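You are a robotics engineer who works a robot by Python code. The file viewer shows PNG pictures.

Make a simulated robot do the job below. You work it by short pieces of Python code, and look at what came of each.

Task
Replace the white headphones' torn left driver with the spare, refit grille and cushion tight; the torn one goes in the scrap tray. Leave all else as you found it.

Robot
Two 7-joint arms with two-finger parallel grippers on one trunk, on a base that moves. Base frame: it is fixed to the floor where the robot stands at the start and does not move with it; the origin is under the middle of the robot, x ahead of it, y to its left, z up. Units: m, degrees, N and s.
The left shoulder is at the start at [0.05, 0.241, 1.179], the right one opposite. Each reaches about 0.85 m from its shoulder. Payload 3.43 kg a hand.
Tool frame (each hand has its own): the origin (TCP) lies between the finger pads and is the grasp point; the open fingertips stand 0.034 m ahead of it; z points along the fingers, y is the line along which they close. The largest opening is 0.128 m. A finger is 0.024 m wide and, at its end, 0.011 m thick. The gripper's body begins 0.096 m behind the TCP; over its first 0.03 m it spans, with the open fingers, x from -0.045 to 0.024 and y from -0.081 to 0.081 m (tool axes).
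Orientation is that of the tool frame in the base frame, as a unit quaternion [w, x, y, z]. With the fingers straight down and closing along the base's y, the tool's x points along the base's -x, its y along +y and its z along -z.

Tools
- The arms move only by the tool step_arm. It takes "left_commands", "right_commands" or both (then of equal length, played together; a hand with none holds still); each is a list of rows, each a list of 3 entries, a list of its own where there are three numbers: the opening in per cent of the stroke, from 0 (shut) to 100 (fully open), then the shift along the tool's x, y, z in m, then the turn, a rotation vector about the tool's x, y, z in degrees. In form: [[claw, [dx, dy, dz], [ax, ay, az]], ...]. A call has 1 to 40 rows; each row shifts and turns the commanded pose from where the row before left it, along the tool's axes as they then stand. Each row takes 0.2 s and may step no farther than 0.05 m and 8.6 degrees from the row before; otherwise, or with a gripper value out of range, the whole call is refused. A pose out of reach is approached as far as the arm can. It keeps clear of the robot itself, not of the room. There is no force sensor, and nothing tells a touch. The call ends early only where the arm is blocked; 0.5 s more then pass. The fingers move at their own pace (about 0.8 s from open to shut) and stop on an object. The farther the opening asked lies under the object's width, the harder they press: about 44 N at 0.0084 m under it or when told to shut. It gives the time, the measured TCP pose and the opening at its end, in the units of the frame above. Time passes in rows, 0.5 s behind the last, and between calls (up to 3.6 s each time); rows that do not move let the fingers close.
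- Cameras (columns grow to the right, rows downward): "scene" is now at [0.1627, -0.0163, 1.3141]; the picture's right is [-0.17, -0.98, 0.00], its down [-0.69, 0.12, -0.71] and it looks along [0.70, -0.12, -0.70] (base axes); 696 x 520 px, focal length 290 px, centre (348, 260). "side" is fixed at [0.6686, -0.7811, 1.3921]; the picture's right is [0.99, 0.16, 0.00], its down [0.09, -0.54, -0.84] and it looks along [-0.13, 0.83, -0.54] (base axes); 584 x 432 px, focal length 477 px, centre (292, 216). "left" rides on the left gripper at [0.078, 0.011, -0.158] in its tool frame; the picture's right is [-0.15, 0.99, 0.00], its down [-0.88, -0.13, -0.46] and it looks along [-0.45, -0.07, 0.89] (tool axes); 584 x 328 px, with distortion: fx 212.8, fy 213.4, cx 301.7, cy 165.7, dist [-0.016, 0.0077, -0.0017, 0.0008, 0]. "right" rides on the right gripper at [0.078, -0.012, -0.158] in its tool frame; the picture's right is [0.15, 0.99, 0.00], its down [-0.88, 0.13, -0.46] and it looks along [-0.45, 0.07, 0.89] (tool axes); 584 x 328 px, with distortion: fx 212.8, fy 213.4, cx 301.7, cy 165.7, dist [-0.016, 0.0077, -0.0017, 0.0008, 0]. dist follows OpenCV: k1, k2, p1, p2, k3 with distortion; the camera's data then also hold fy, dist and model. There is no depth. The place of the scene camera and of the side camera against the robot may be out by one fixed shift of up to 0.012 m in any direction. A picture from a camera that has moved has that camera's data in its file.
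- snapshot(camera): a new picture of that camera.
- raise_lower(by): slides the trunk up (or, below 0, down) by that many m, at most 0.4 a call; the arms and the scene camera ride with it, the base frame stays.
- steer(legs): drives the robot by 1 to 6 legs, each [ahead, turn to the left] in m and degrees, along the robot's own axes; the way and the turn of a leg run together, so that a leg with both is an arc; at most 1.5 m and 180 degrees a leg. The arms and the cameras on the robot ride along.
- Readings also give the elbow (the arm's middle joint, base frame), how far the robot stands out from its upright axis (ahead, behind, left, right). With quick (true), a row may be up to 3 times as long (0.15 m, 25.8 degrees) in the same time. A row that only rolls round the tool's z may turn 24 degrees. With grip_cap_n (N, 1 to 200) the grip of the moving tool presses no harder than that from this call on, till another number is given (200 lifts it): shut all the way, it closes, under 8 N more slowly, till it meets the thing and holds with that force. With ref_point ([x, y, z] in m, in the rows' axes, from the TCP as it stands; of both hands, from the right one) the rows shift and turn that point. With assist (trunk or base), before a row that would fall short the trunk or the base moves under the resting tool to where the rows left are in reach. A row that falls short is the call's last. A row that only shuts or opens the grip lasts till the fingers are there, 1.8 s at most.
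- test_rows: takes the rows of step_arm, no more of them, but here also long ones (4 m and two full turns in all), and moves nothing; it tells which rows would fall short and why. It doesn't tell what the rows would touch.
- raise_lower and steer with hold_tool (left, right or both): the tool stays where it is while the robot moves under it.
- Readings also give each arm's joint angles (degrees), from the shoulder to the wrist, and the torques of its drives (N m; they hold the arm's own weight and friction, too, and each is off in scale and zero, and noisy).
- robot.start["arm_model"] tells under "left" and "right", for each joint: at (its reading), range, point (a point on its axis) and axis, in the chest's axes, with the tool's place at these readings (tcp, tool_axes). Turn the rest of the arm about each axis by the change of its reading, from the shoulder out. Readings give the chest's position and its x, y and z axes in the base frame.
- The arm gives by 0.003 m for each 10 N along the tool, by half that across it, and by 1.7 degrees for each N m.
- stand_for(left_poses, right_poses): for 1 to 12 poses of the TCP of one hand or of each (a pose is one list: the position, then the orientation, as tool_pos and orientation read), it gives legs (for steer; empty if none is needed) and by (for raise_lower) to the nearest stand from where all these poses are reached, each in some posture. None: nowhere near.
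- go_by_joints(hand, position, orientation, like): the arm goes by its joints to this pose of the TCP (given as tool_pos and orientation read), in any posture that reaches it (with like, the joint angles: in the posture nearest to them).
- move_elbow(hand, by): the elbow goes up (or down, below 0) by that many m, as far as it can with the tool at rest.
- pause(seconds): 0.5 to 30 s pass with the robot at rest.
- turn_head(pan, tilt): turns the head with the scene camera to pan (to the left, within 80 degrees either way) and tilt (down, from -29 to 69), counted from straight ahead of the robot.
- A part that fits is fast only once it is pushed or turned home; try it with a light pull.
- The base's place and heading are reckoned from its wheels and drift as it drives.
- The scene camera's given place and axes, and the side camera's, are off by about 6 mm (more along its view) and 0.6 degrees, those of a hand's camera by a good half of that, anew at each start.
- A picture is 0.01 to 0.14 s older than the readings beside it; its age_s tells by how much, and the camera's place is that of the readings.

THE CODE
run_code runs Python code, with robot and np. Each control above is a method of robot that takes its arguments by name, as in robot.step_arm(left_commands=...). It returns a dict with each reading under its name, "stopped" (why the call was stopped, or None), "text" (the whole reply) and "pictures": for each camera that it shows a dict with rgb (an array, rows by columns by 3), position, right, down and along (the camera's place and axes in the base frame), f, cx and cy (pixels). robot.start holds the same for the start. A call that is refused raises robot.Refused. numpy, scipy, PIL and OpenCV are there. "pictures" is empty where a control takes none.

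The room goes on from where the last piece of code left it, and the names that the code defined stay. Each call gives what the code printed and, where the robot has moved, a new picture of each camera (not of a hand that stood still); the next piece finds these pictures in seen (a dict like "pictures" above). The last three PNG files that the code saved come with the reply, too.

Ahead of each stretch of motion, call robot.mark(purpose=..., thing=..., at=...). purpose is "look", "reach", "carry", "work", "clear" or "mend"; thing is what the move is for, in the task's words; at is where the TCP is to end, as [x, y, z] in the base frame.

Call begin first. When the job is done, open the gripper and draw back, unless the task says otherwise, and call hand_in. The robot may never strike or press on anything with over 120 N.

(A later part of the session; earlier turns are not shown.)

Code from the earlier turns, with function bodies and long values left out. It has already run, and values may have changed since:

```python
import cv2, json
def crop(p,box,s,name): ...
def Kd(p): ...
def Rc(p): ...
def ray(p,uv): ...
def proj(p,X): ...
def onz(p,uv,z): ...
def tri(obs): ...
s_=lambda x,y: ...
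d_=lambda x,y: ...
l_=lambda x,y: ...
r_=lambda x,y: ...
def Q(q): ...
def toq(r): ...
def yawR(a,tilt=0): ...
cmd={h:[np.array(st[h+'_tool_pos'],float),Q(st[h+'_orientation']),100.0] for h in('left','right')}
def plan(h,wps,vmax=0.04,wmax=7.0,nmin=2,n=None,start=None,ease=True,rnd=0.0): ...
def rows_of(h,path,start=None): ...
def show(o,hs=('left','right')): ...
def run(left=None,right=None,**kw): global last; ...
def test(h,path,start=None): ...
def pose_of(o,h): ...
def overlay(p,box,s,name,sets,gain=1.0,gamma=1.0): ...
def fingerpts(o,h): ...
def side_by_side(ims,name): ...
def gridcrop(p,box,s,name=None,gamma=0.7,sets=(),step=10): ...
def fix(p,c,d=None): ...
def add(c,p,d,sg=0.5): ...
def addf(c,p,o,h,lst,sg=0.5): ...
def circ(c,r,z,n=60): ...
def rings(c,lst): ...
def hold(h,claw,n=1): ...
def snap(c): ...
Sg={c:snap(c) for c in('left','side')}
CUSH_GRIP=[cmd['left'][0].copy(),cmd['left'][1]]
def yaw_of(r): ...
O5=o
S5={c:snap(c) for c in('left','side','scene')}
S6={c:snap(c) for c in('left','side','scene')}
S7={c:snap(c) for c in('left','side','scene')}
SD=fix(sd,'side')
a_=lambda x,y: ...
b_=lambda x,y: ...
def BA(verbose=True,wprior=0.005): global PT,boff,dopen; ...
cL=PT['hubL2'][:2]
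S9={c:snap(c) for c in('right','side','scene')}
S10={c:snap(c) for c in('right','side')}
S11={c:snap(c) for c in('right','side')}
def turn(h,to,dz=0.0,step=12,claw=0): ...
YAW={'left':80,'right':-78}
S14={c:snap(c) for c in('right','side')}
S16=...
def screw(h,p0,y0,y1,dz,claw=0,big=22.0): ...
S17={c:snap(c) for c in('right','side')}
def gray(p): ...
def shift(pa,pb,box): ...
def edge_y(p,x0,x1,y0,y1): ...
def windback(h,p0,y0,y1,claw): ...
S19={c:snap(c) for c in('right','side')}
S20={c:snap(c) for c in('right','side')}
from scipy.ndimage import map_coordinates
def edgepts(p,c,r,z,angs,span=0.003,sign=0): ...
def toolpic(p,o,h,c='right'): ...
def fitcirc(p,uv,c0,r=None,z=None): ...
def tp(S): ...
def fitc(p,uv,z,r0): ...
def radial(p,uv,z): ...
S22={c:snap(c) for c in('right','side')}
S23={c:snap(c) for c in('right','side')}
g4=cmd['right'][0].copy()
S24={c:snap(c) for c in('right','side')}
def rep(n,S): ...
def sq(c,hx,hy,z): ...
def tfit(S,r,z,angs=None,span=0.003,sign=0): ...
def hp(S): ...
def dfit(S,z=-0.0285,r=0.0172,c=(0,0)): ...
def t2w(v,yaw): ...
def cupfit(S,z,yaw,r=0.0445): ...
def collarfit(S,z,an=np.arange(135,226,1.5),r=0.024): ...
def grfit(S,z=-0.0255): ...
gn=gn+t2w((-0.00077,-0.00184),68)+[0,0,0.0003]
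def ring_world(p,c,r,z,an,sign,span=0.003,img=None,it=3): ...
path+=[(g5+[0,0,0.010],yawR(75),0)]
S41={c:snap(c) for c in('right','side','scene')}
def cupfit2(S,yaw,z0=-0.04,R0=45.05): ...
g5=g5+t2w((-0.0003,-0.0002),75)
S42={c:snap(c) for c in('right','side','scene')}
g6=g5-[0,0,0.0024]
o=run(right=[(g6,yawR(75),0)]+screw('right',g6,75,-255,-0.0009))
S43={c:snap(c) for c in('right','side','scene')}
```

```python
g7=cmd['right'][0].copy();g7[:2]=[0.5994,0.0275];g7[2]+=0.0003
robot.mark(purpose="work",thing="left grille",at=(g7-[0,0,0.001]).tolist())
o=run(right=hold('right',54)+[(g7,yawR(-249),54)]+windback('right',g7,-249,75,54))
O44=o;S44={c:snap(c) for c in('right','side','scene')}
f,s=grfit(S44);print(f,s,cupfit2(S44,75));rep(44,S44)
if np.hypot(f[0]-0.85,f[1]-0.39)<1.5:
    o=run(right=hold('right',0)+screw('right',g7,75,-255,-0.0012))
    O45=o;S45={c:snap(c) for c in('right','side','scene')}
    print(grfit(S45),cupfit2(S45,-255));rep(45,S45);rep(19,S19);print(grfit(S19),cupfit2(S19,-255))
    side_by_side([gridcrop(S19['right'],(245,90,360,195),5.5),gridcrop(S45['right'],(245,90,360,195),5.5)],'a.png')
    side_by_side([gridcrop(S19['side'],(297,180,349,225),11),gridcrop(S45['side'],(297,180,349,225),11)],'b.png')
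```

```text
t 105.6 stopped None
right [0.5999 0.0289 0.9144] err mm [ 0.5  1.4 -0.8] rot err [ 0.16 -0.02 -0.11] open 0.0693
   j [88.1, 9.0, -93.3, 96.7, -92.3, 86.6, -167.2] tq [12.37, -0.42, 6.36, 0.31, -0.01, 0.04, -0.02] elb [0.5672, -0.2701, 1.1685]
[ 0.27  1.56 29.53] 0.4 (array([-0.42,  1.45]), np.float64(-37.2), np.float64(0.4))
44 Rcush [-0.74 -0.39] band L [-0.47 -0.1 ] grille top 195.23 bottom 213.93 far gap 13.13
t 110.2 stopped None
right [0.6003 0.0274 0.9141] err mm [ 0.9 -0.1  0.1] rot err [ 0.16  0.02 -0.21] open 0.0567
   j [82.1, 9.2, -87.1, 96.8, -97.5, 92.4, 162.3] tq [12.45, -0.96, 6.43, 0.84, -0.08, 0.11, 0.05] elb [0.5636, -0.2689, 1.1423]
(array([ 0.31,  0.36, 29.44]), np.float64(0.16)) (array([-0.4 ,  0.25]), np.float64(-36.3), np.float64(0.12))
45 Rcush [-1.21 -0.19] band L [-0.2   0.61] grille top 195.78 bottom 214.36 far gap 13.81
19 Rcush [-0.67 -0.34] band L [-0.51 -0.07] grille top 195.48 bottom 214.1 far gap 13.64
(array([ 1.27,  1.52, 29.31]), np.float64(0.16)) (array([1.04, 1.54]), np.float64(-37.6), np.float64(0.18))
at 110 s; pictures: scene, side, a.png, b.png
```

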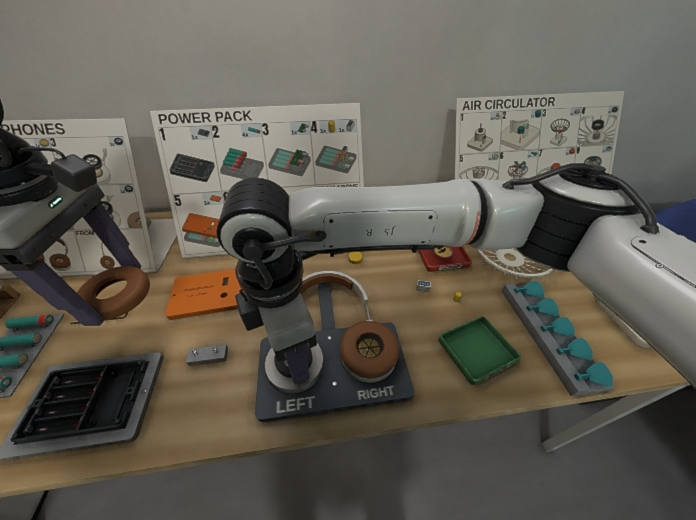

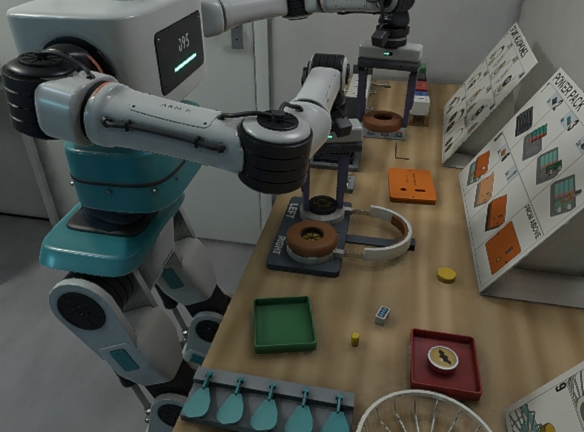

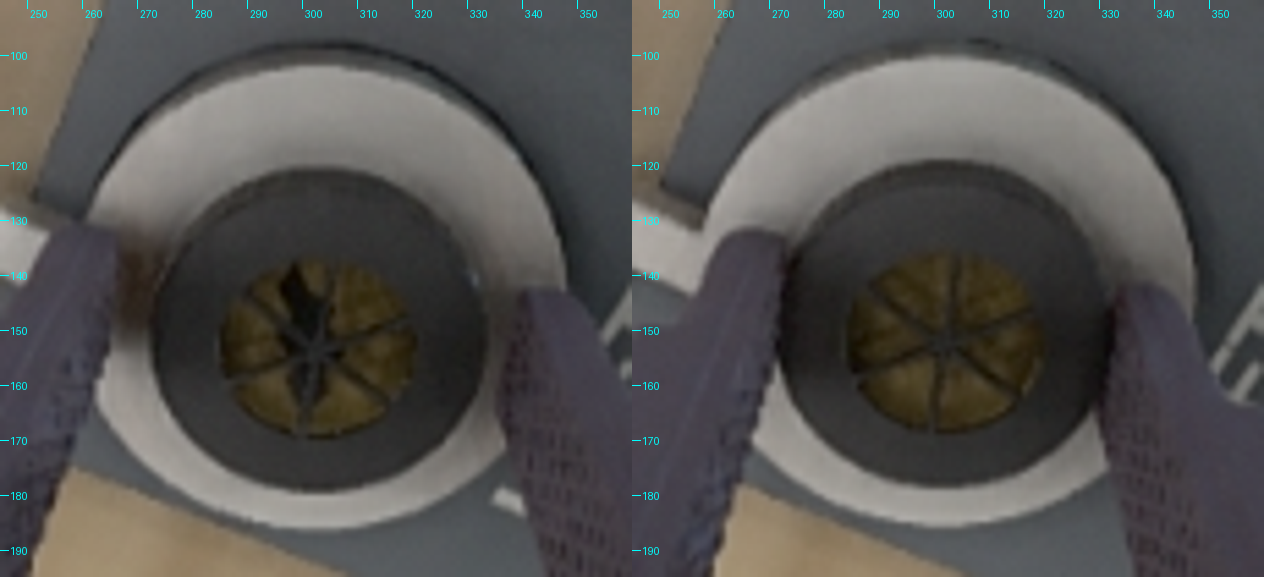

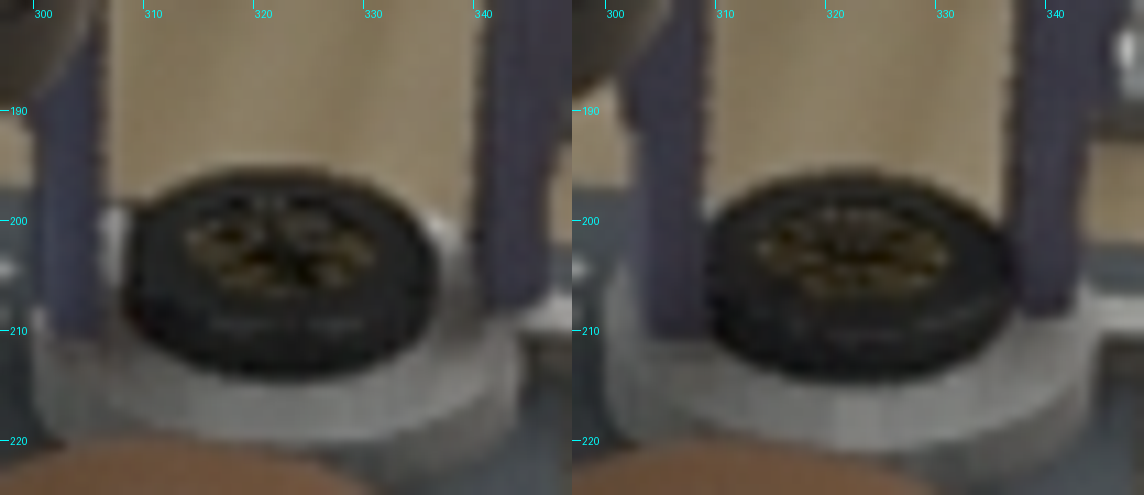

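```python
g8=cmd['right'][0].copy();g8[:2]=[0.5992,0.0273];g8[2]+=0.0002
robot.mark(purpose="work",thing="left grille",at=(g8-[0,0,0.001]).tolist())
o=run(right=hold('right',54)+[(g8,yawR(-249),54)]+windback('right',g8,-249,75,54))
O46=o;S46={c:snap(c) for c in('right','side','scene')}
f,s=grfit(S46);print(f,s,cupfit2(S46,75));rep(46,S46)
if np.hypot(f[0]-0.85,f[1]-0.39)<1.8:
    o=run(right=hold('right',0)+screw('right',g8,75,-255,-0.0009),grip_cap_n=14)
    O47=o;S47={c:snap(c) for c in('right','side','scene')}
    print(grfit(S47),cupfit2(S47,-255));rep(47,S47);rep(16,S16);print(grfit(S16),cupfit2(S16,-255))
    side_by_side([gridcrop(S['right'],(255,100,350,195),4.5) for S in (S16,S46,S47)],'a.png')
    side_by_side([gridcrop(S16['side'],(297,180,349,225),11),gridcrop(S47['side'],(297,180,349,225),11)],'b.png')
```

```text
t 114.4 stopped None
right [0.5996 0.0279 0.914 ] err mm [ 0.4  0.6 -0.2] rot err [0.25 0.05 0.05] open 0.0686
   j [88.2, 9.2, -93.5, 96.8, -92.3, 86.2, -167.4] tq [12.47, 0.12, 6.74, 0.0, 0.07, 0.04, 0.03] elb [0.5729, -0.2726, 1.1718]
[-0.26  0.17 29.56] 0.56 (array([-0.86,  0.12]), np.float64(-36.5), np.float64(0.29))
46 Rcush [-1.12 -0.18] band L [-0.23  0.53] grille top 195.77 bottom 214.46 far gap 13.63
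t 119.4 stopped None
right [0.5992 0.0277 0.9135] err mm [0.  0.4 0.2] rot err [-0.07 -0.09 -0.46] open 0.0571
   j [82.0, 9.1, -87.1, 96.7, -97.7, 92.5, 162.5] tq [12.18, -0.39, 6.2, 1.15, -0.03, 0.05, 0.05] elb [0.5661, -0.2742, 1.1378]
(array([-0.4 ,  0.36, 29.44]), np.float64(0.16)) (array([-1.07,  0.23]), np.float64(-35.3), np.float64(0.13))
47 Rcush [-0.95  0.07] band L [-0.04  0.69] grille top 196.3 bottom 214.84 far gap 14.47
16 Rcush [-0.35 -0.3 ] band L [-0.19 -0.06] grille top 195.91 bottom 214.43 far gap 14.22
(array([ 1.47,  1.21, 29.44]), np.float64(0.13)) (array([0.86, 1.13]), np.float64(-35.7), np.float64(0.21))
at 119 s; pictures: scene, side, a.png, b.png
```

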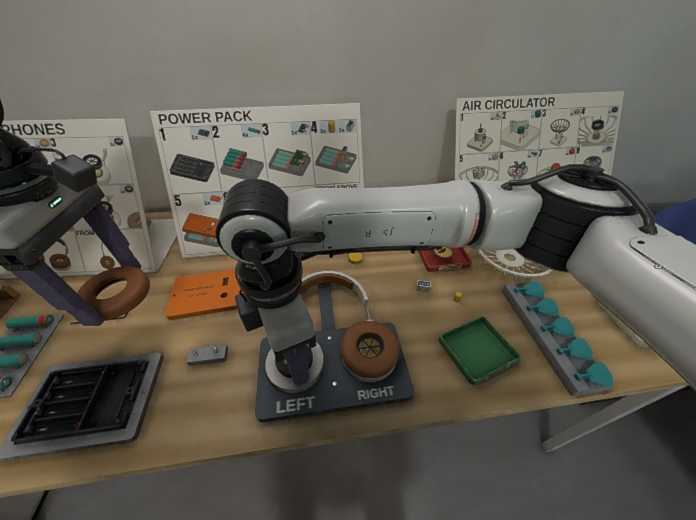

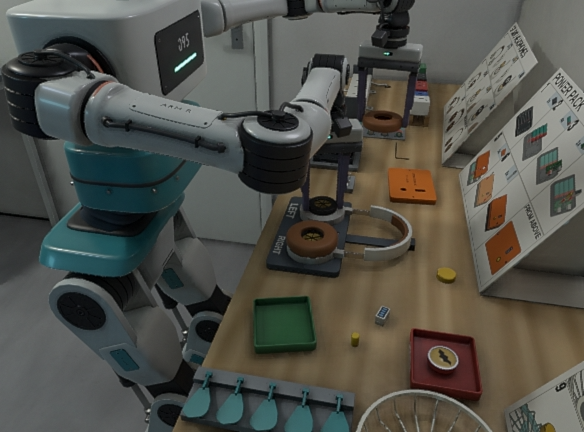

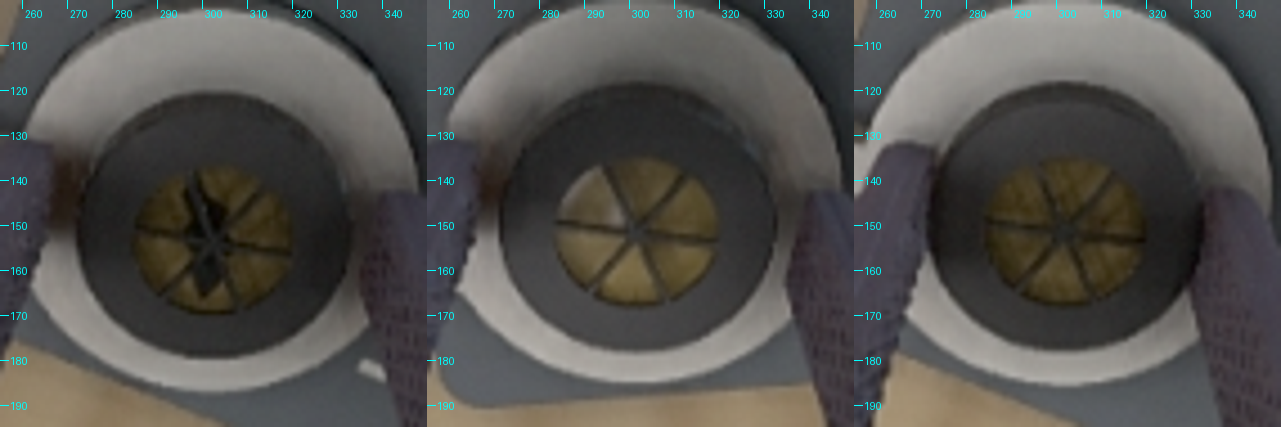

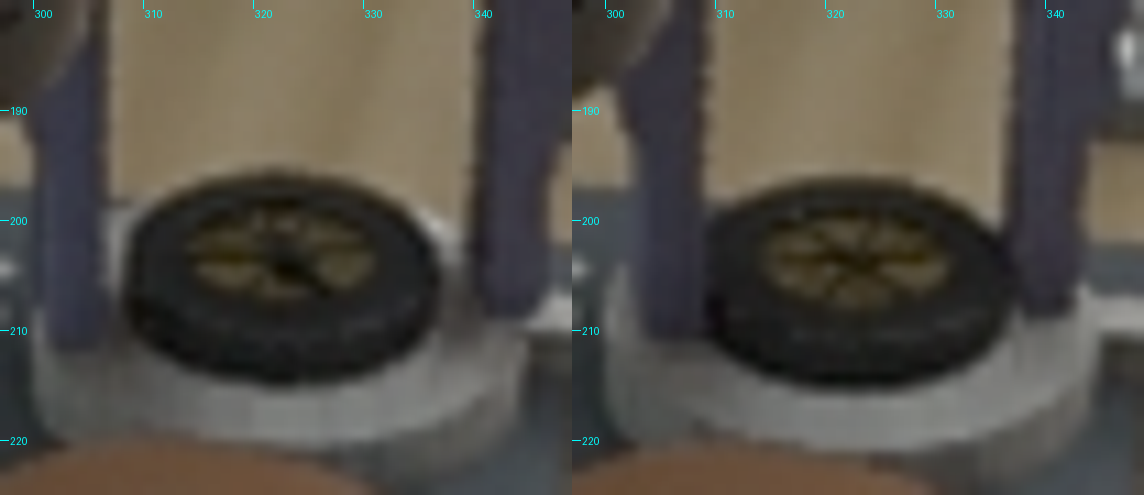

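```python
g9=cmd['right'][0].copy();g9[:2]=[0.5993,0.0266];g9[2]+=0.0005
robot.mark(purpose="work",thing="left grille",at=g9.tolist())
o=run(right=hold('right',54)+[(g9,yawR(-249),54)]+windback('right',g9,-249,-45,54))
O48=o;S48={c:snap(c) for c in('right','side','scene')}
f,s=grfit(S48);print(f,s,cupfit2(S48,-45));rep(48,S48)
def spokes(S):
    q=tp(S);f,_=grfit(S);g=cv2.GaussianBlur(gray(q),(0,0),0.5);a=np.radians(np.arange(0,360,1.));acc=0
    for r in np.linspace(0.007,0.0145,8):
        uv=proj(q,np.c_[f[0]/1000+r*np.cos(a),f[1]/1000+r*np.sin(a),np.full(360,-0.0255)])
        v=np.log(map_coordinates(g,[uv[:,1]-0.5,uv[:,0]-0.5],order=3)+3);acc=acc+v
    w=acc.reshape(6,60).mean(0);w=np.clip(np.median(w)-w,0,None)**2
    return round(float(np.degrees(np.angle((w*np.exp(6j*a[:60])).sum()))/6),1)
print('spokes in hand',[(n,spokes(S)) for n,S in((10,S10),(14,S14),(17,S17),(20,S20),(23,S23),(42,S42),(43,S43),(44,S44),(45,S45),(46,S46),(47,S47),(48,S48))])
if np.hypot(f[0]-0.85,f[1]-0.39)<1.8:
    o=run(right=hold('right',0)+turn('right',-95,step=18),grip_cap_n=14)
    S49={c:snap(c) for c in('right','side','scene')};print('spokes',spokes(S49))
```

```text
t 122.4 stopped None
right [0.5992 0.0274 0.9138] err mm [-0.1  0.8  0. ] rot err [-0.04 -0.11 -0.03] open 0.069
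   j [86.8, 9.2, -92.2, 96.8, -93.5, 87.6, -47.2] tq [13.35, -0.49, 6.16, 0.06, 0.06, 0.1, 0.03] elb [0.5685, -0.2705, 1.1637]
[-0.06  0.31 29.48] 0.38 (array([-0.74,  0.15]), np.float64(-35.4), np.float64(0.41))
48 Rcush [-0.89  0.09] band L [-0.08  0.63] grille top 196.34 bottom 214.81 far gap 14.37
spokes in hand [(10, -1.1), (14, -1.8), (17, 29.2), (20, -2.1), (23, 29.8), (42, -28.9), (43, -28.4), (44, 0.8), (45, 0.1), (46, -29.1), (47, -29.6), (48, 2.0)]
t 124.9 stopped None
right [0.5993 0.0274 0.9137] err mm [ 0.   0.8 -0.1] rot err [-0.08 -0.08 -0.27] open 0.0573
   j [85.8, 9.2, -91.2, 96.7, -94.3, 88.7, 2.8] tq [12.38, -0.18, 6.37, 0.78, 0.03, 0.05, 0.09] elb [0.5672, -0.2702, 1.1577]
spokes 0.6
at 125 s; pictures: scene, right, side
```

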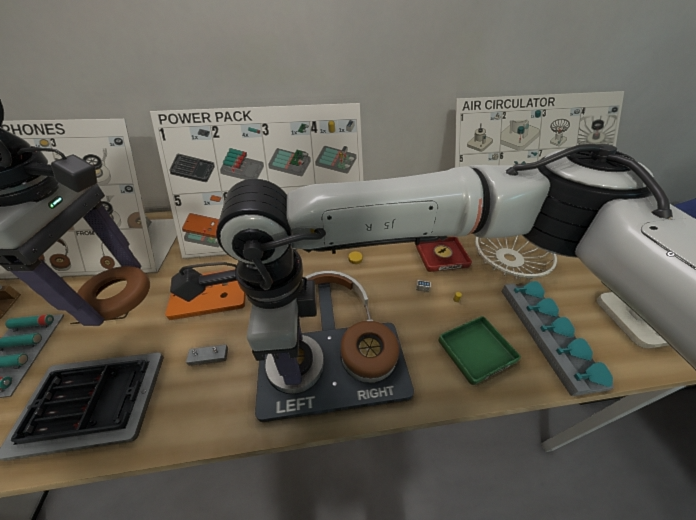

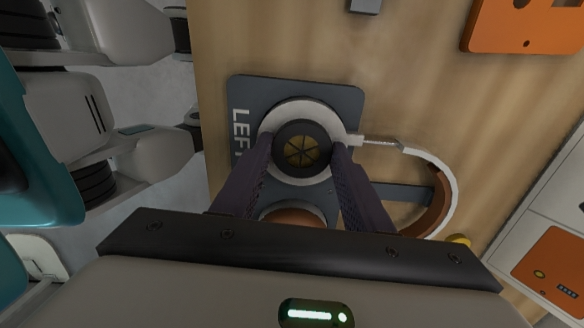

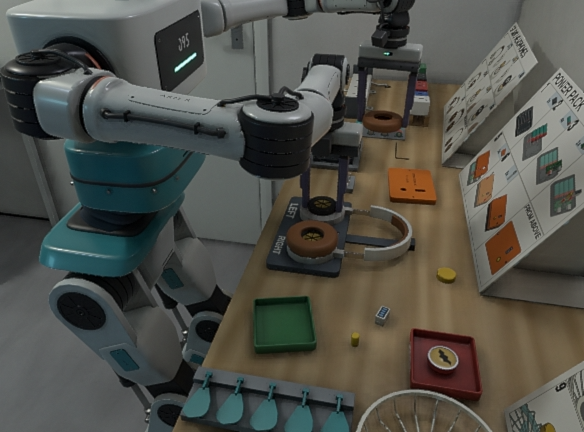

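```python
robot.mark(purpose="work",thing="left grille",at=g9.tolist())
for k in range(7):
    o=run(right=turn('right',YAW['right']-20,step=20))
    S={c:snap(c) for c in('right','side','scene')};sp=spokes(S);tq=o['right_joint torques'][6]
    print('>>> total',990-45-YAW['right'],'torque',tq,'spokes',sp);rep(k,S)
    if tq>0.2 or abs(sp-0.6)>3: break
O50=o;S50=S
```

```text
t 126.2 stopped None
right [0.5995 0.029  0.9141] err mm [0.2 2.4 0.3] rot err [0.   0.   0.09] open 0.0573
   j [85.5, 9.2, -90.7, 96.9, -94.6, 89.1, 22.6] tq [13.67, -0.92, 7.02, 0.87, 0.14, 0.1, 0.12] elb [0.5649, -0.2704, 1.1596]
>>> total 1060 torque 0.12 spokes 0.7
0 Rcush [-1.05 -0.07] band L [-0.45  0.38] grille top 196.14 bottom 214.81 far gap 14.45
t 127.0 stopped None
right [0.5994 0.0286 0.9136] err mm [ 0.1  2.  -0.2] rot err [ 0.09 -0.21  0.03] open 0.0572
   j [85.0, 9.4, -90.2, 97.2, -95.2, 89.4, 42.7] tq [12.47, -0.39, 6.6, 0.91, 0.23, 0.11, 0.19] elb [0.5641, -0.2737, 1.152]
>>> total 1080 torque 0.19 spokes 1.6
1 Rcush [-1.09 -0.19] band L [-0.5   0.26] grille top 196.13 bottom 214.76 far gap 14.31
t 127.7 stopped None
right [0.5989 0.0268 0.9134] err mm [-0.4  0.2 -0.4] rot err [0.11 0.02 0.29] open 0.0578
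   j [84.5, 9.3, -89.7, 97.2, -95.5, 90.0, 62.4] tq [13.46, -0.39, 6.63, 0.44, -0.25, 0.1, 0.44] elb [0.5652, -0.2719, 1.1524]
>>> total 1100 torque 0.44 spokes 17.2
2 Rcush [-1.04 -0.31] band L [-0.05  0.61] grille top 194.71 bottom 214.49 far gap 13.31
at 128 s; pictures: scene, right, side
```

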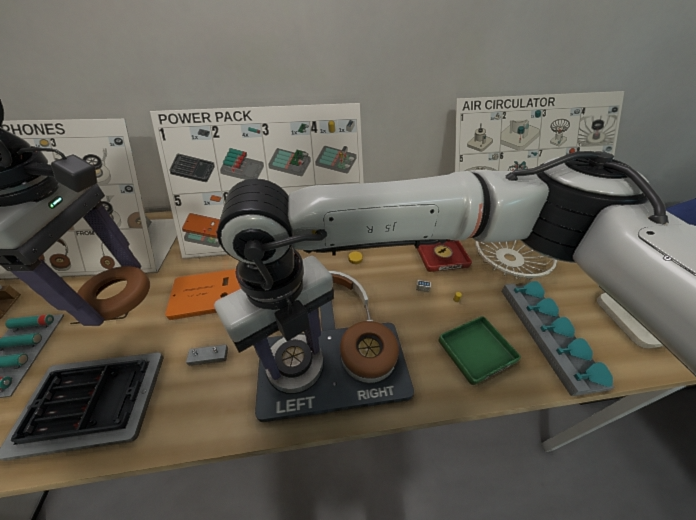

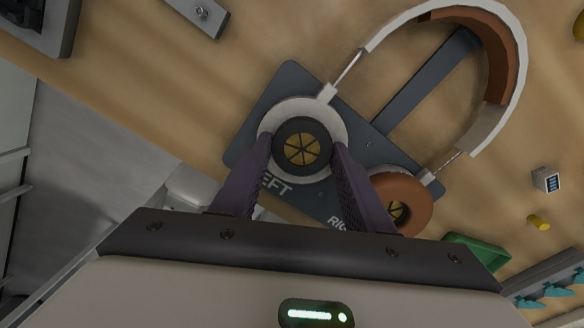

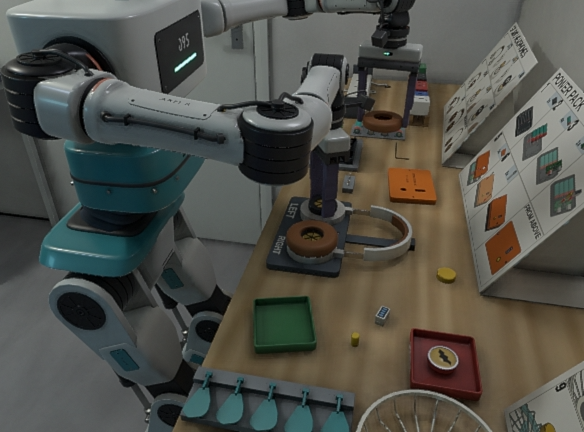

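```python
robot.mark(purpose="clear",thing="left grille",at=g9.tolist())
o=run(right=hold('right',56))
O51=o;S51={c:snap(c) for c in('right','side','scene')}
def rise(S,yaw):
    f,_=grfit(S);c,z,_=cupfit2(S,yaw,-0.036)
    zg=-0.0255-(29.5/f[2]-1)*0.1835
    c0,_=cupfit(S,-0.0355,yaw)
    return 'dx',round(f[0]-c0[0],2),'dy',round(f[1]-c0[1],2),'ratio',round(c0[2]/f[2],4)
for n,S,y in ((9,S9,-90),(10,S10,-90),(11,S11,-78),(14,S14,75),(17,S17,75),(20,S20,75),(44,S44,75),(46,S46,75),(47,S47,-255),(48,S48,-45),(49,S49,-95),(50,S50,-155),(51,S51,-155)): print(n,rise(S,y),spokes(S))
side_by_side([gridcrop(S['right'],(250,95,355,195),6) for S in (S10,S51)],'a.png')
```

```text
t 128.4 stopped None
right [0.599  0.0267 0.9134] err mm [-0.3  0.1 -0.4] rot err [ 0.02 -0.11 -0.18] open 0.0717
   j [84.5, 9.4, -89.7, 97.2, -95.6, 90.0, 62.9] tq [12.81, -0.82, 6.39, 0.59, -0.04, -0.02, 0.1] elb [0.5652, -0.2719, 1.1524]
9 ('dx', np.float64(0.65), 'dy', np.float64(0.17), 'ratio', np.float64(1.5299)) -0.9
10 ('dx', np.float64(0.53), 'dy', np.float64(0.02), 'ratio', np.float64(1.5342)) -1.1
11 ('dx', np.float64(0.54), 'dy', np.float64(0.02), 'ratio', np.float64(1.5328)) -0.7
14 ('dx', np.float64(0.66), 'dy', np.float64(0.03), 'ratio', np.float64(1.5241)) -1.8
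17 ('dx', np.float64(0.96), 'dy', np.float64(0.1), 'ratio', np.float64(1.5162)) 29.2
20 ('dx', np.float64(1.28), 'dy', np.float64(0.17), 'ratio', np.float64(1.5083)) -2.1
44 ('dx', np.float64(1.37), 'dy', np.float64(0.22), 'ratio', np.float64(1.5124)) 0.8
46 ('dx', np.float64(1.0), 'dy', np.float64(0.11), 'ratio', np.float64(1.5162)) -29.1
47 ('dx', np.float64(0.6), 'dy', np.float64(0.12), 'ratio', np.float64(1.5316)) -29.6
48 ('dx', np.float64(0.64), 'dy', np.float64(0.15), 'ratio', np.float64(1.5292)) 2.0
49 ('dx', np.float64(0.6), 'dy', np.float64(0.08), 'ratio', np.float64(1.5332)) 0.6
50 ('dx', np.float64(1.1), 'dy', np.float64(0.16), 'ratio', np.float64(1.5333)) 17.2
51 ('dx', np.float64(1.07), 'dy', np.float64(0.2), 'ratio', np.float64(1.5321)) 19.1
at 128 s; pictures: scene, right, side, a.png
```

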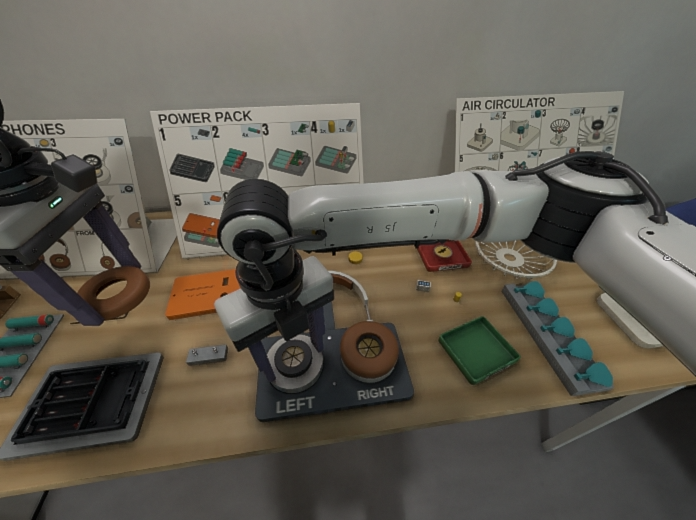

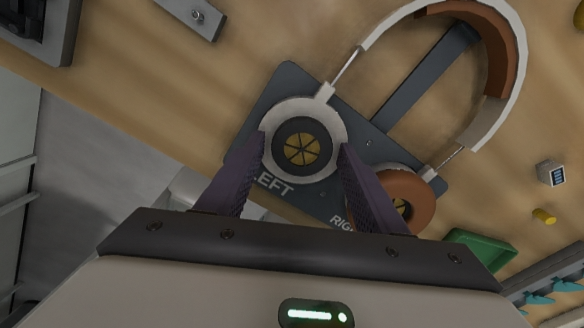

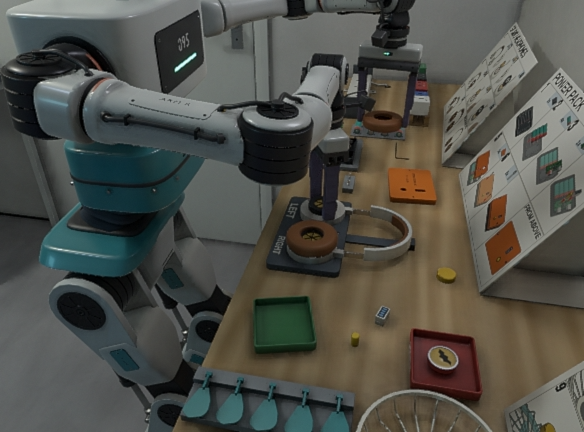

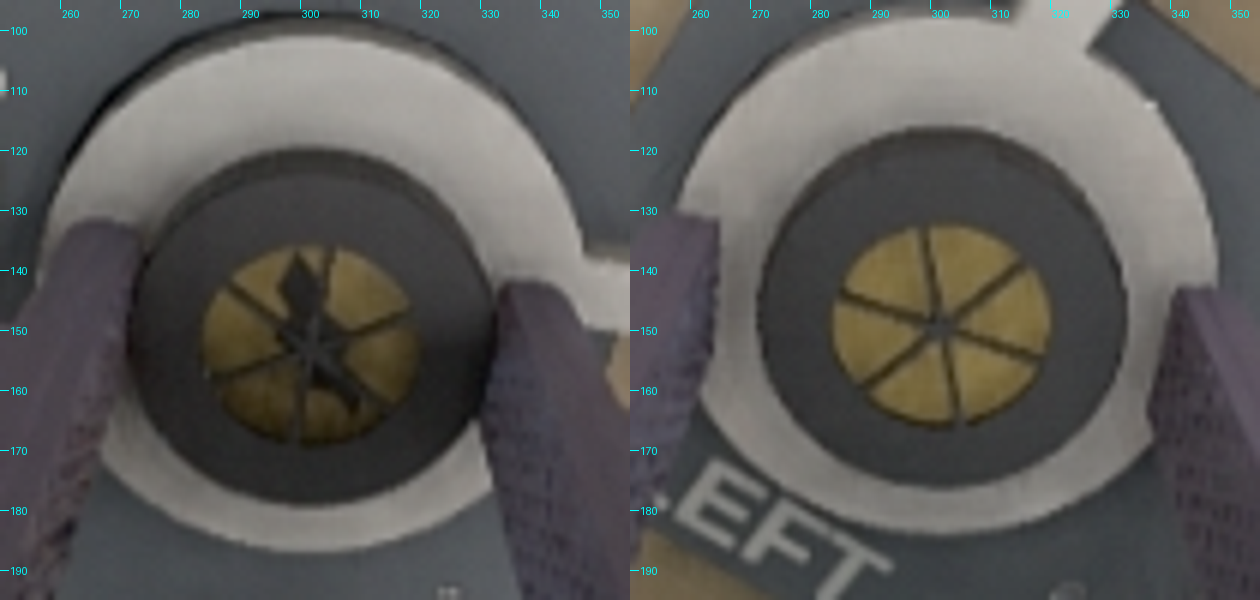

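```python
rp=np.array([0.50,-0.32,1.0])
pr=plan('right',[(g9+[0,0,0.06],None,56),(rp,None,100)],vmax=0.04,rnd=0.7)
pr=[(p,r,(56 if i<3 else 100)) for i,(p,r,c) in enumerate(pr)]
c1=CUSH_GRIP[0]+boff+[0,-0.0003,0]
pl=hold('left',0,5)+plan('left',[(np.r_[c1[:2],0.975],None,0),(c1+[0,0,0.020],None,0)],vmax=0.033,rnd=0.7)
N=max(len(pr),len(pl));pr+=[pr[-1]]*(N-len(pr));pl+=[pl[-1]]*(N-len(pl))
t=robot.test_rows(left_commands=rows_of('left',pl),right_commands=rows_of('right',pr));print(t['text'],N,c1)
if 'short' not in t['text']:
    robot.mark(purpose="carry",thing="left cushion",at=c1.tolist())
    o=run(left=pl,right=pr)
    O52=o;S52={c:snap(c) for c in('left','side','scene')}
    side_by_side([gridcrop(S6['left'],(215,45,395,205),3.5),gridcrop(S52['left'],(215,45,395,205),3.5)],'a.png')
    side_by_side([gridcrop(S7['side'],(280,165,380,275),6),gridcrop(S52['side'],(280,165,380,275),6)],'b.png')
    hp(S52)
```

```text
every row is in reach 17 [0.59951509 0.02734667 0.917     ]
t 132.2 stopped None
left [0.5974 0.0256 0.936 ] err mm [-2.1 -1.7 -1. ] rot err [ 0.07 -0.09 -0.3 ] open 0.0918
   j [87.9, 19.3, -89.8, 105.7, -92.2, 90.1, -13.8] tq [6.42, 0.5, 7.33, -0.02, -0.22, 0.02, 0.22] elb [0.5592, 0.3251, 1.1712]
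right [ 0.4984 -0.3183  0.9991] err mm [-1.6  1.7 -0.9] rot err [ 0.02 -0.11 -0.18] open 0.1275
   j [86.8, 84.0, -73.6, 137.7, -80.4, 99.1, 29.4] tq [5.03, -0.02, 4.71, -0.76, -0.04, -0.08, 0.03] elb [0.3096, -0.5474, 1.1834]
Rcush [-1.06 -0.28] band L [0.   0.64]
at 132 s; pictures: scene, right, left, side, a.png, b.png
```

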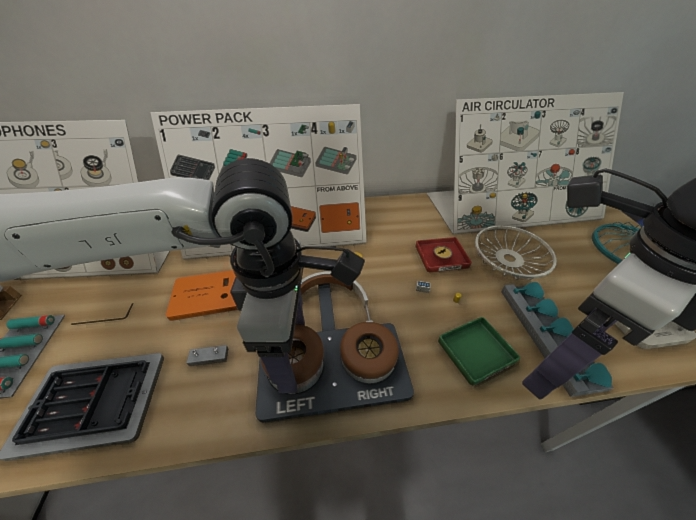

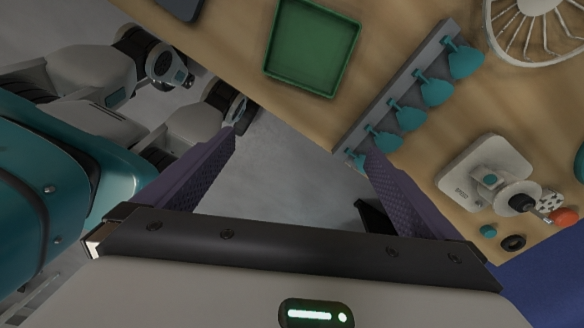

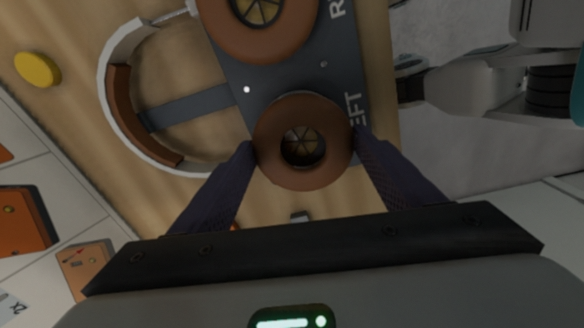

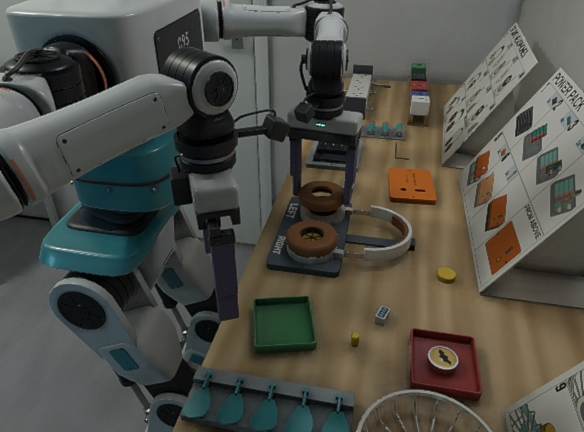

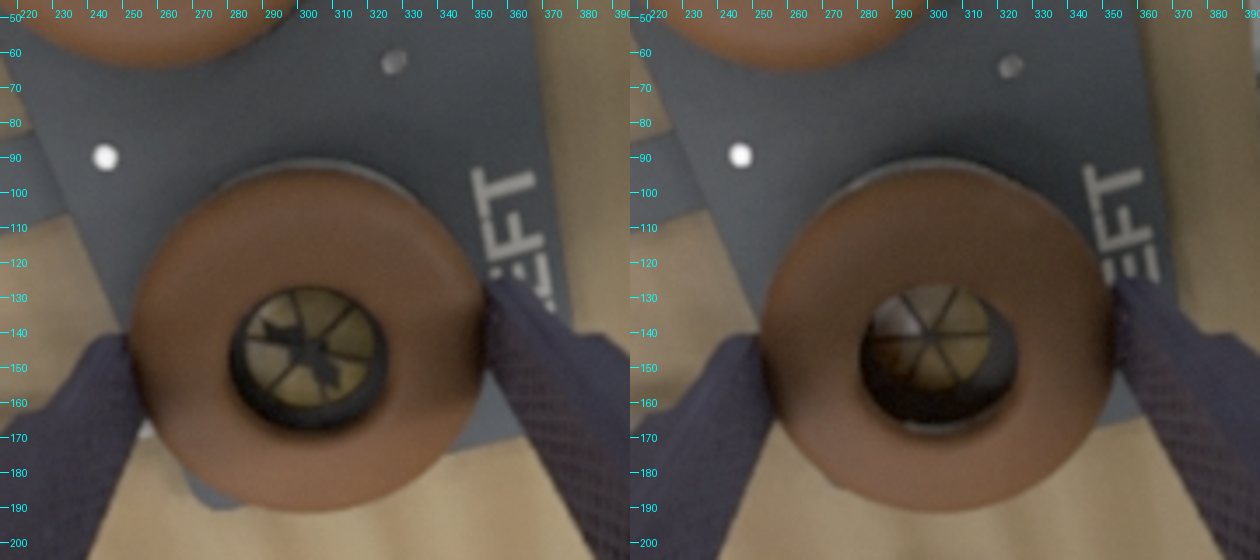

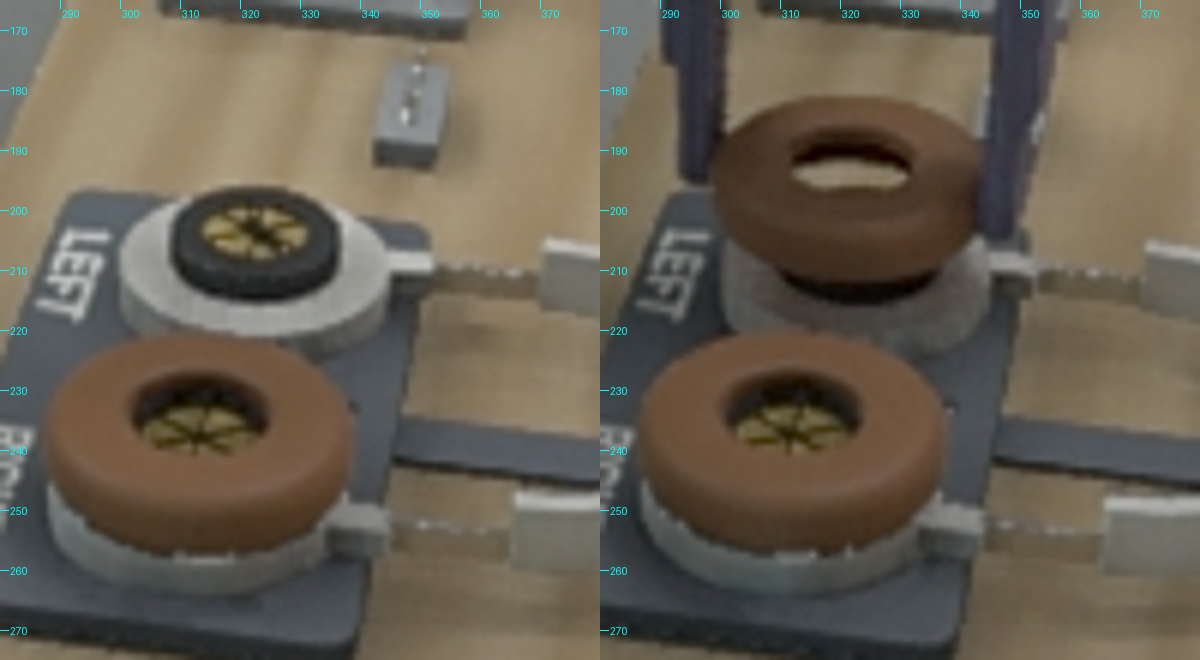

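```python
TL=toolpic(S5['left'],O5,'left','left')
def tl(S): q=dict(TL);q['rgb']=S['left']['rgb'];return q
def hubfit(S,z,c0):
    q=tl(S);g=cv2.GaussianBlur(np.log(gray(q)+5),(0,0),0.5);best=None
    rr=np.linspace(0.004,0.0125,10)
    def score(x):
        s=0
        for k in range(6):
            a=x[2]+k*np.pi/3;u=np.array([np.cos(a),np.sin(a)]);nn=np.array([-u[1],u[0]])
            for off,w in((0,1),(0.002,-.5),(-0.002,-.5)):
                P_=x[:2]/1000+rr[:,None]*u+off*nn;uv=proj(q,np.c_[P_,np.full(10,z)])
                s+=w*map_coordinates(g,[uv[:,1]-.5,uv[:,0]-.5],order=1).sum()
        return s
    from scipy.optimize import minimize
    c=onz(q,c0,z)[:2]*1000
    a0=min(np.radians(np.arange(0,60,3)),key=lambda a:score(np.r_[c,a]))
    r=minimize(score,np.r_[c,a0],method='Nelder-Mead',options=dict(initial_simplex=np.r_[c,a0]+np.r_[np.zeros((1,3)),np.diag([.5,.5,.05])]))
    return r.x[:2].round(2),round(np.degrees(r.x[2]),1)
for n,S,dz,c0 in (('g',Sg,0,(304,146.5)),(5,S5,0,(303.5,146.5)),(6,S6,0.0047,(303,145)),(52,S52,0.020,(301,141.3))): print(n,hubfit(S,-0.029-dz,c0))
def cushfit(S):
    q=tl(S);rgb=q['rgb'].astype(np.float32);q2=dict(q);q2['rgb']=np.repeat(((rgb[...,0]-rgb[...,2])/(rgb.sum(2)+10)*300)[...,None],3,2)
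    e=edgepts(q2,(0,0),0.046,-0.028,np.radians(np.arange(125,236,1.5)),span=0.004,sign=-1);return fitc(q,e,-0.028,0.046)
print(cushfit(S5),cushfit(S6),cushfit(S52))
for n,S in ((5,S5),(6,S6),(52,S52)):
    p=fix(S['side'],'side');rgb=p['rgb'].astype(np.float32)
gridcrop(S52['left'],(275,120,335,175),16,'a.png',gamma=0.55)
```

```text
g (array([-1.38,  2.34]), np.float64(42.4))
5 (array([-1.49,  2.79]), np.float64(8.5))
6 (array([-1.04,  2.63]), np.float64(8.1))
52 (array([ 0.95, -0.22]), np.float64(24.4))
(array([-2.05543847,  2.28869813, 46.11774889]), np.float64(0.11661015952454452)) (array([-2.14228171,  2.35271399, 46.06168381]), np.float64(0.11612876200836073)) (array([-2.05250521,  2.25787664, 45.98237495]), np.float64(0.1452137358887041))
at 132 s; pictures: a.png
```

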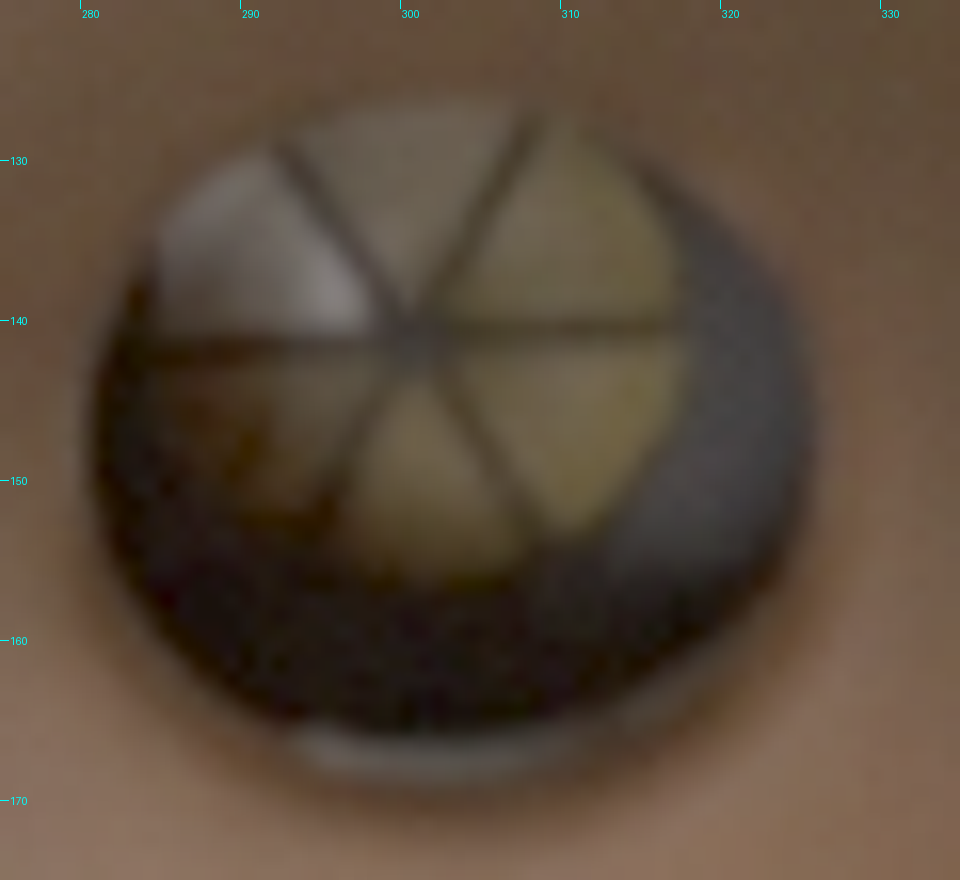

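```python
c2=c1+t2w((0.00235,-0.0028),80)
robot.mark(purpose="carry",thing="left cushion",at=c2.tolist())
o=run(left=[(c1+(c2-c1)*f+[0,0,dz],yawR(80),0) for f,dz in ((0.5,0.018),(1,0.015),(1,0.012))])
O53=o;S53={c:snap(c) for c in('left','side','scene')}
print(hubfit(S53,-0.029-0.012,(303,143)))
side_by_side([gridcrop(S6['left'],(215,45,395,205),3.5),gridcrop(S53['left'],(215,45,395,205),3.5)],'a.png')
side_by_side([gridcrop(S6['side'],(285,170,365,235),7.5),gridcrop(S53['side'],(285,170,365,235),7.5)],'b.png')
def ctop(S,z):
    q=dict(SD);rgb=S['side']['rgb'].astype(np.float32);q['rgb']=rgb
    return edgepts(q,cL,0.046,z,np.radians(np.arange(70,125,1.)),span=0.009,sign=1)[:,1].mean().round(2)
print([ctop(S,0.892+dz) for S,dz in((S5,0),(S6,0.005),(S52,0.02),(S53,0.012))])
```

```text
t 133.3 stopped None
left [0.6015 0.0287 0.9274] err mm [-1.2 -0.5 -1.6] rot err [ 0.07 -0.09 -0.3 ] open 0.0918
   j [87.2, 19.6, -90.5, 105.2, -93.2, 89.4, -14.5] tq [6.27, 0.94, 7.16, -0.62, -0.16, 0.06, 0.27] elb [0.5576, 0.3243, 1.1702]
(array([1.26, 2.42]), np.float64(8.7))
[np.float64(189.4), np.float64(187.68), np.float64(181.32), np.float64(184.52)]
at 133 s; pictures: scene, left, side, a.png, b.png
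```

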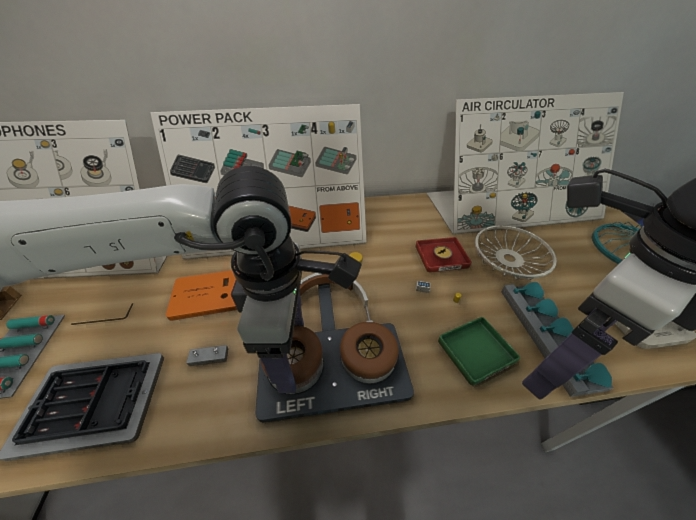

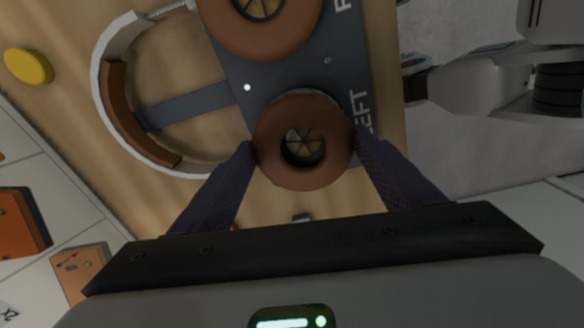

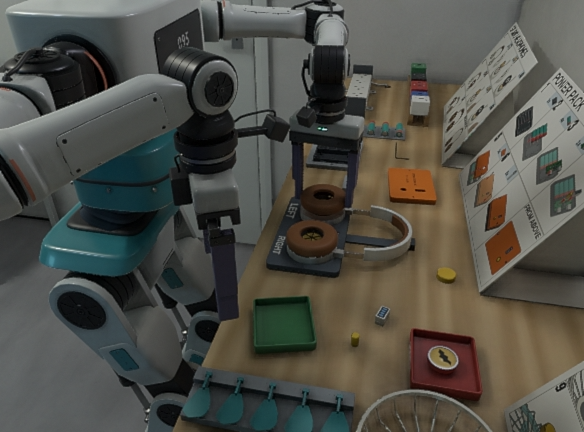

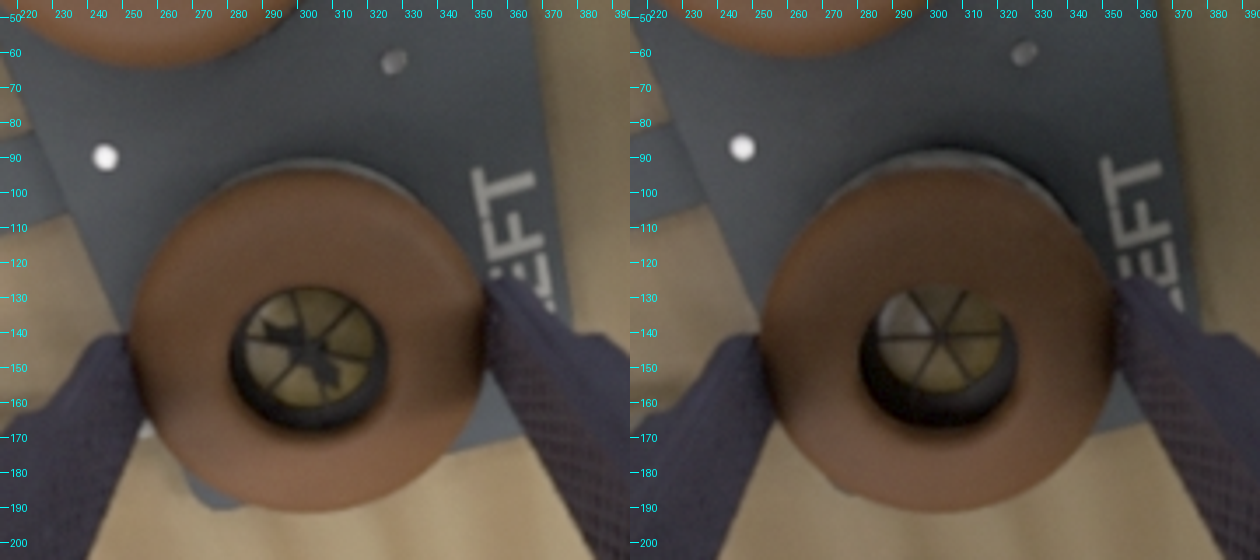

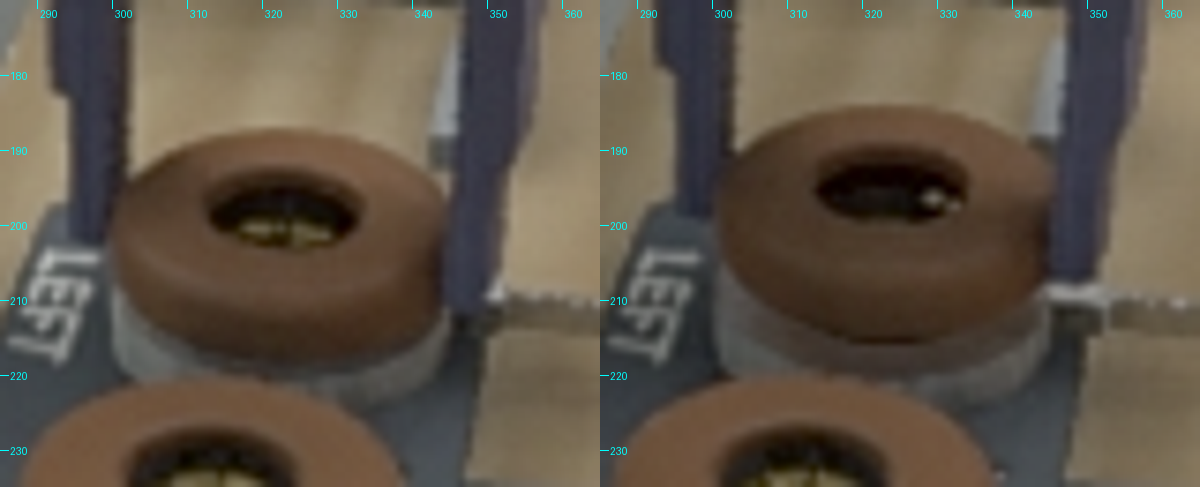

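```python
for dz in (0.0105,0.0115,0.0125): print(dz,hubfit(S53,-0.029-dz,(303.6,141.6)))
print(hubfit(S52,-0.029-0.0195,(301,141.3)))
# depth from the two pins of the stand
def blob(S,uv,r=5):
    g=gray(S['left']);x,y=int(uv[0]),int(uv[1]);w=g[y-r:y+r+1,x-r:x+r+1];w=np.clip(w-np.median(np.r_[w[0],w[-1],w[:,0],w[:,-1]]),0,None);w=np.clip(w-0.3*w.max(),0,None)
    yy,xx=np.mgrid[-r:r+1,-r:r+1];return np.array([x+.5+(w*xx).sum()/w.sum(),y+.5+(w*yy).sum()/w.sum()])
for n,S,a,b in ((5,S5,(244,90),(328.5,62)),(6,S6,(245,90),(327.5,62.5)),(52,S52,(246.5,89.5),(323.5,64)),(53,S53,(247,87),(327.5,60))):
    A,B=onz(TL,blob(S,a),-0.056),onz(TL,blob(S,b),-0.056);d=np.linalg.norm(A-B)
    if n==5:d0=d
    dz=(d0/d-1)*(TL['position'][2]+0.056);M=(onz(TL,blob(S,a),-0.056-dz)+onz(TL,blob(S,b),-0.056-dz))/2
    print(n,round(dz*1000,1),(M*1000).round(1))
gridcrop(S53['left'],(275,120,335,175),16,'a.png',gamma=0.55)
```

```text
0.0105 (array([-2.28,  3.15]), np.float64(24.1))
0.0115 (array([-1.91,  3.12]), np.float64(24.1))
0.0125 (array([-1.54,  3.1 ]), np.float64(24.2))
(array([ 0.77, -0.19]), np.float64(24.4))
5 0.0 [-60.7  -5.7 -56. ]
6 5.6 [-60.1  -6.1 -61.6]
52 20.2 [-59.   -8.3 -76.2]
53 11.4 [-61.9  -5.  -67.4]
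at 133 s; pictures: a.png
```

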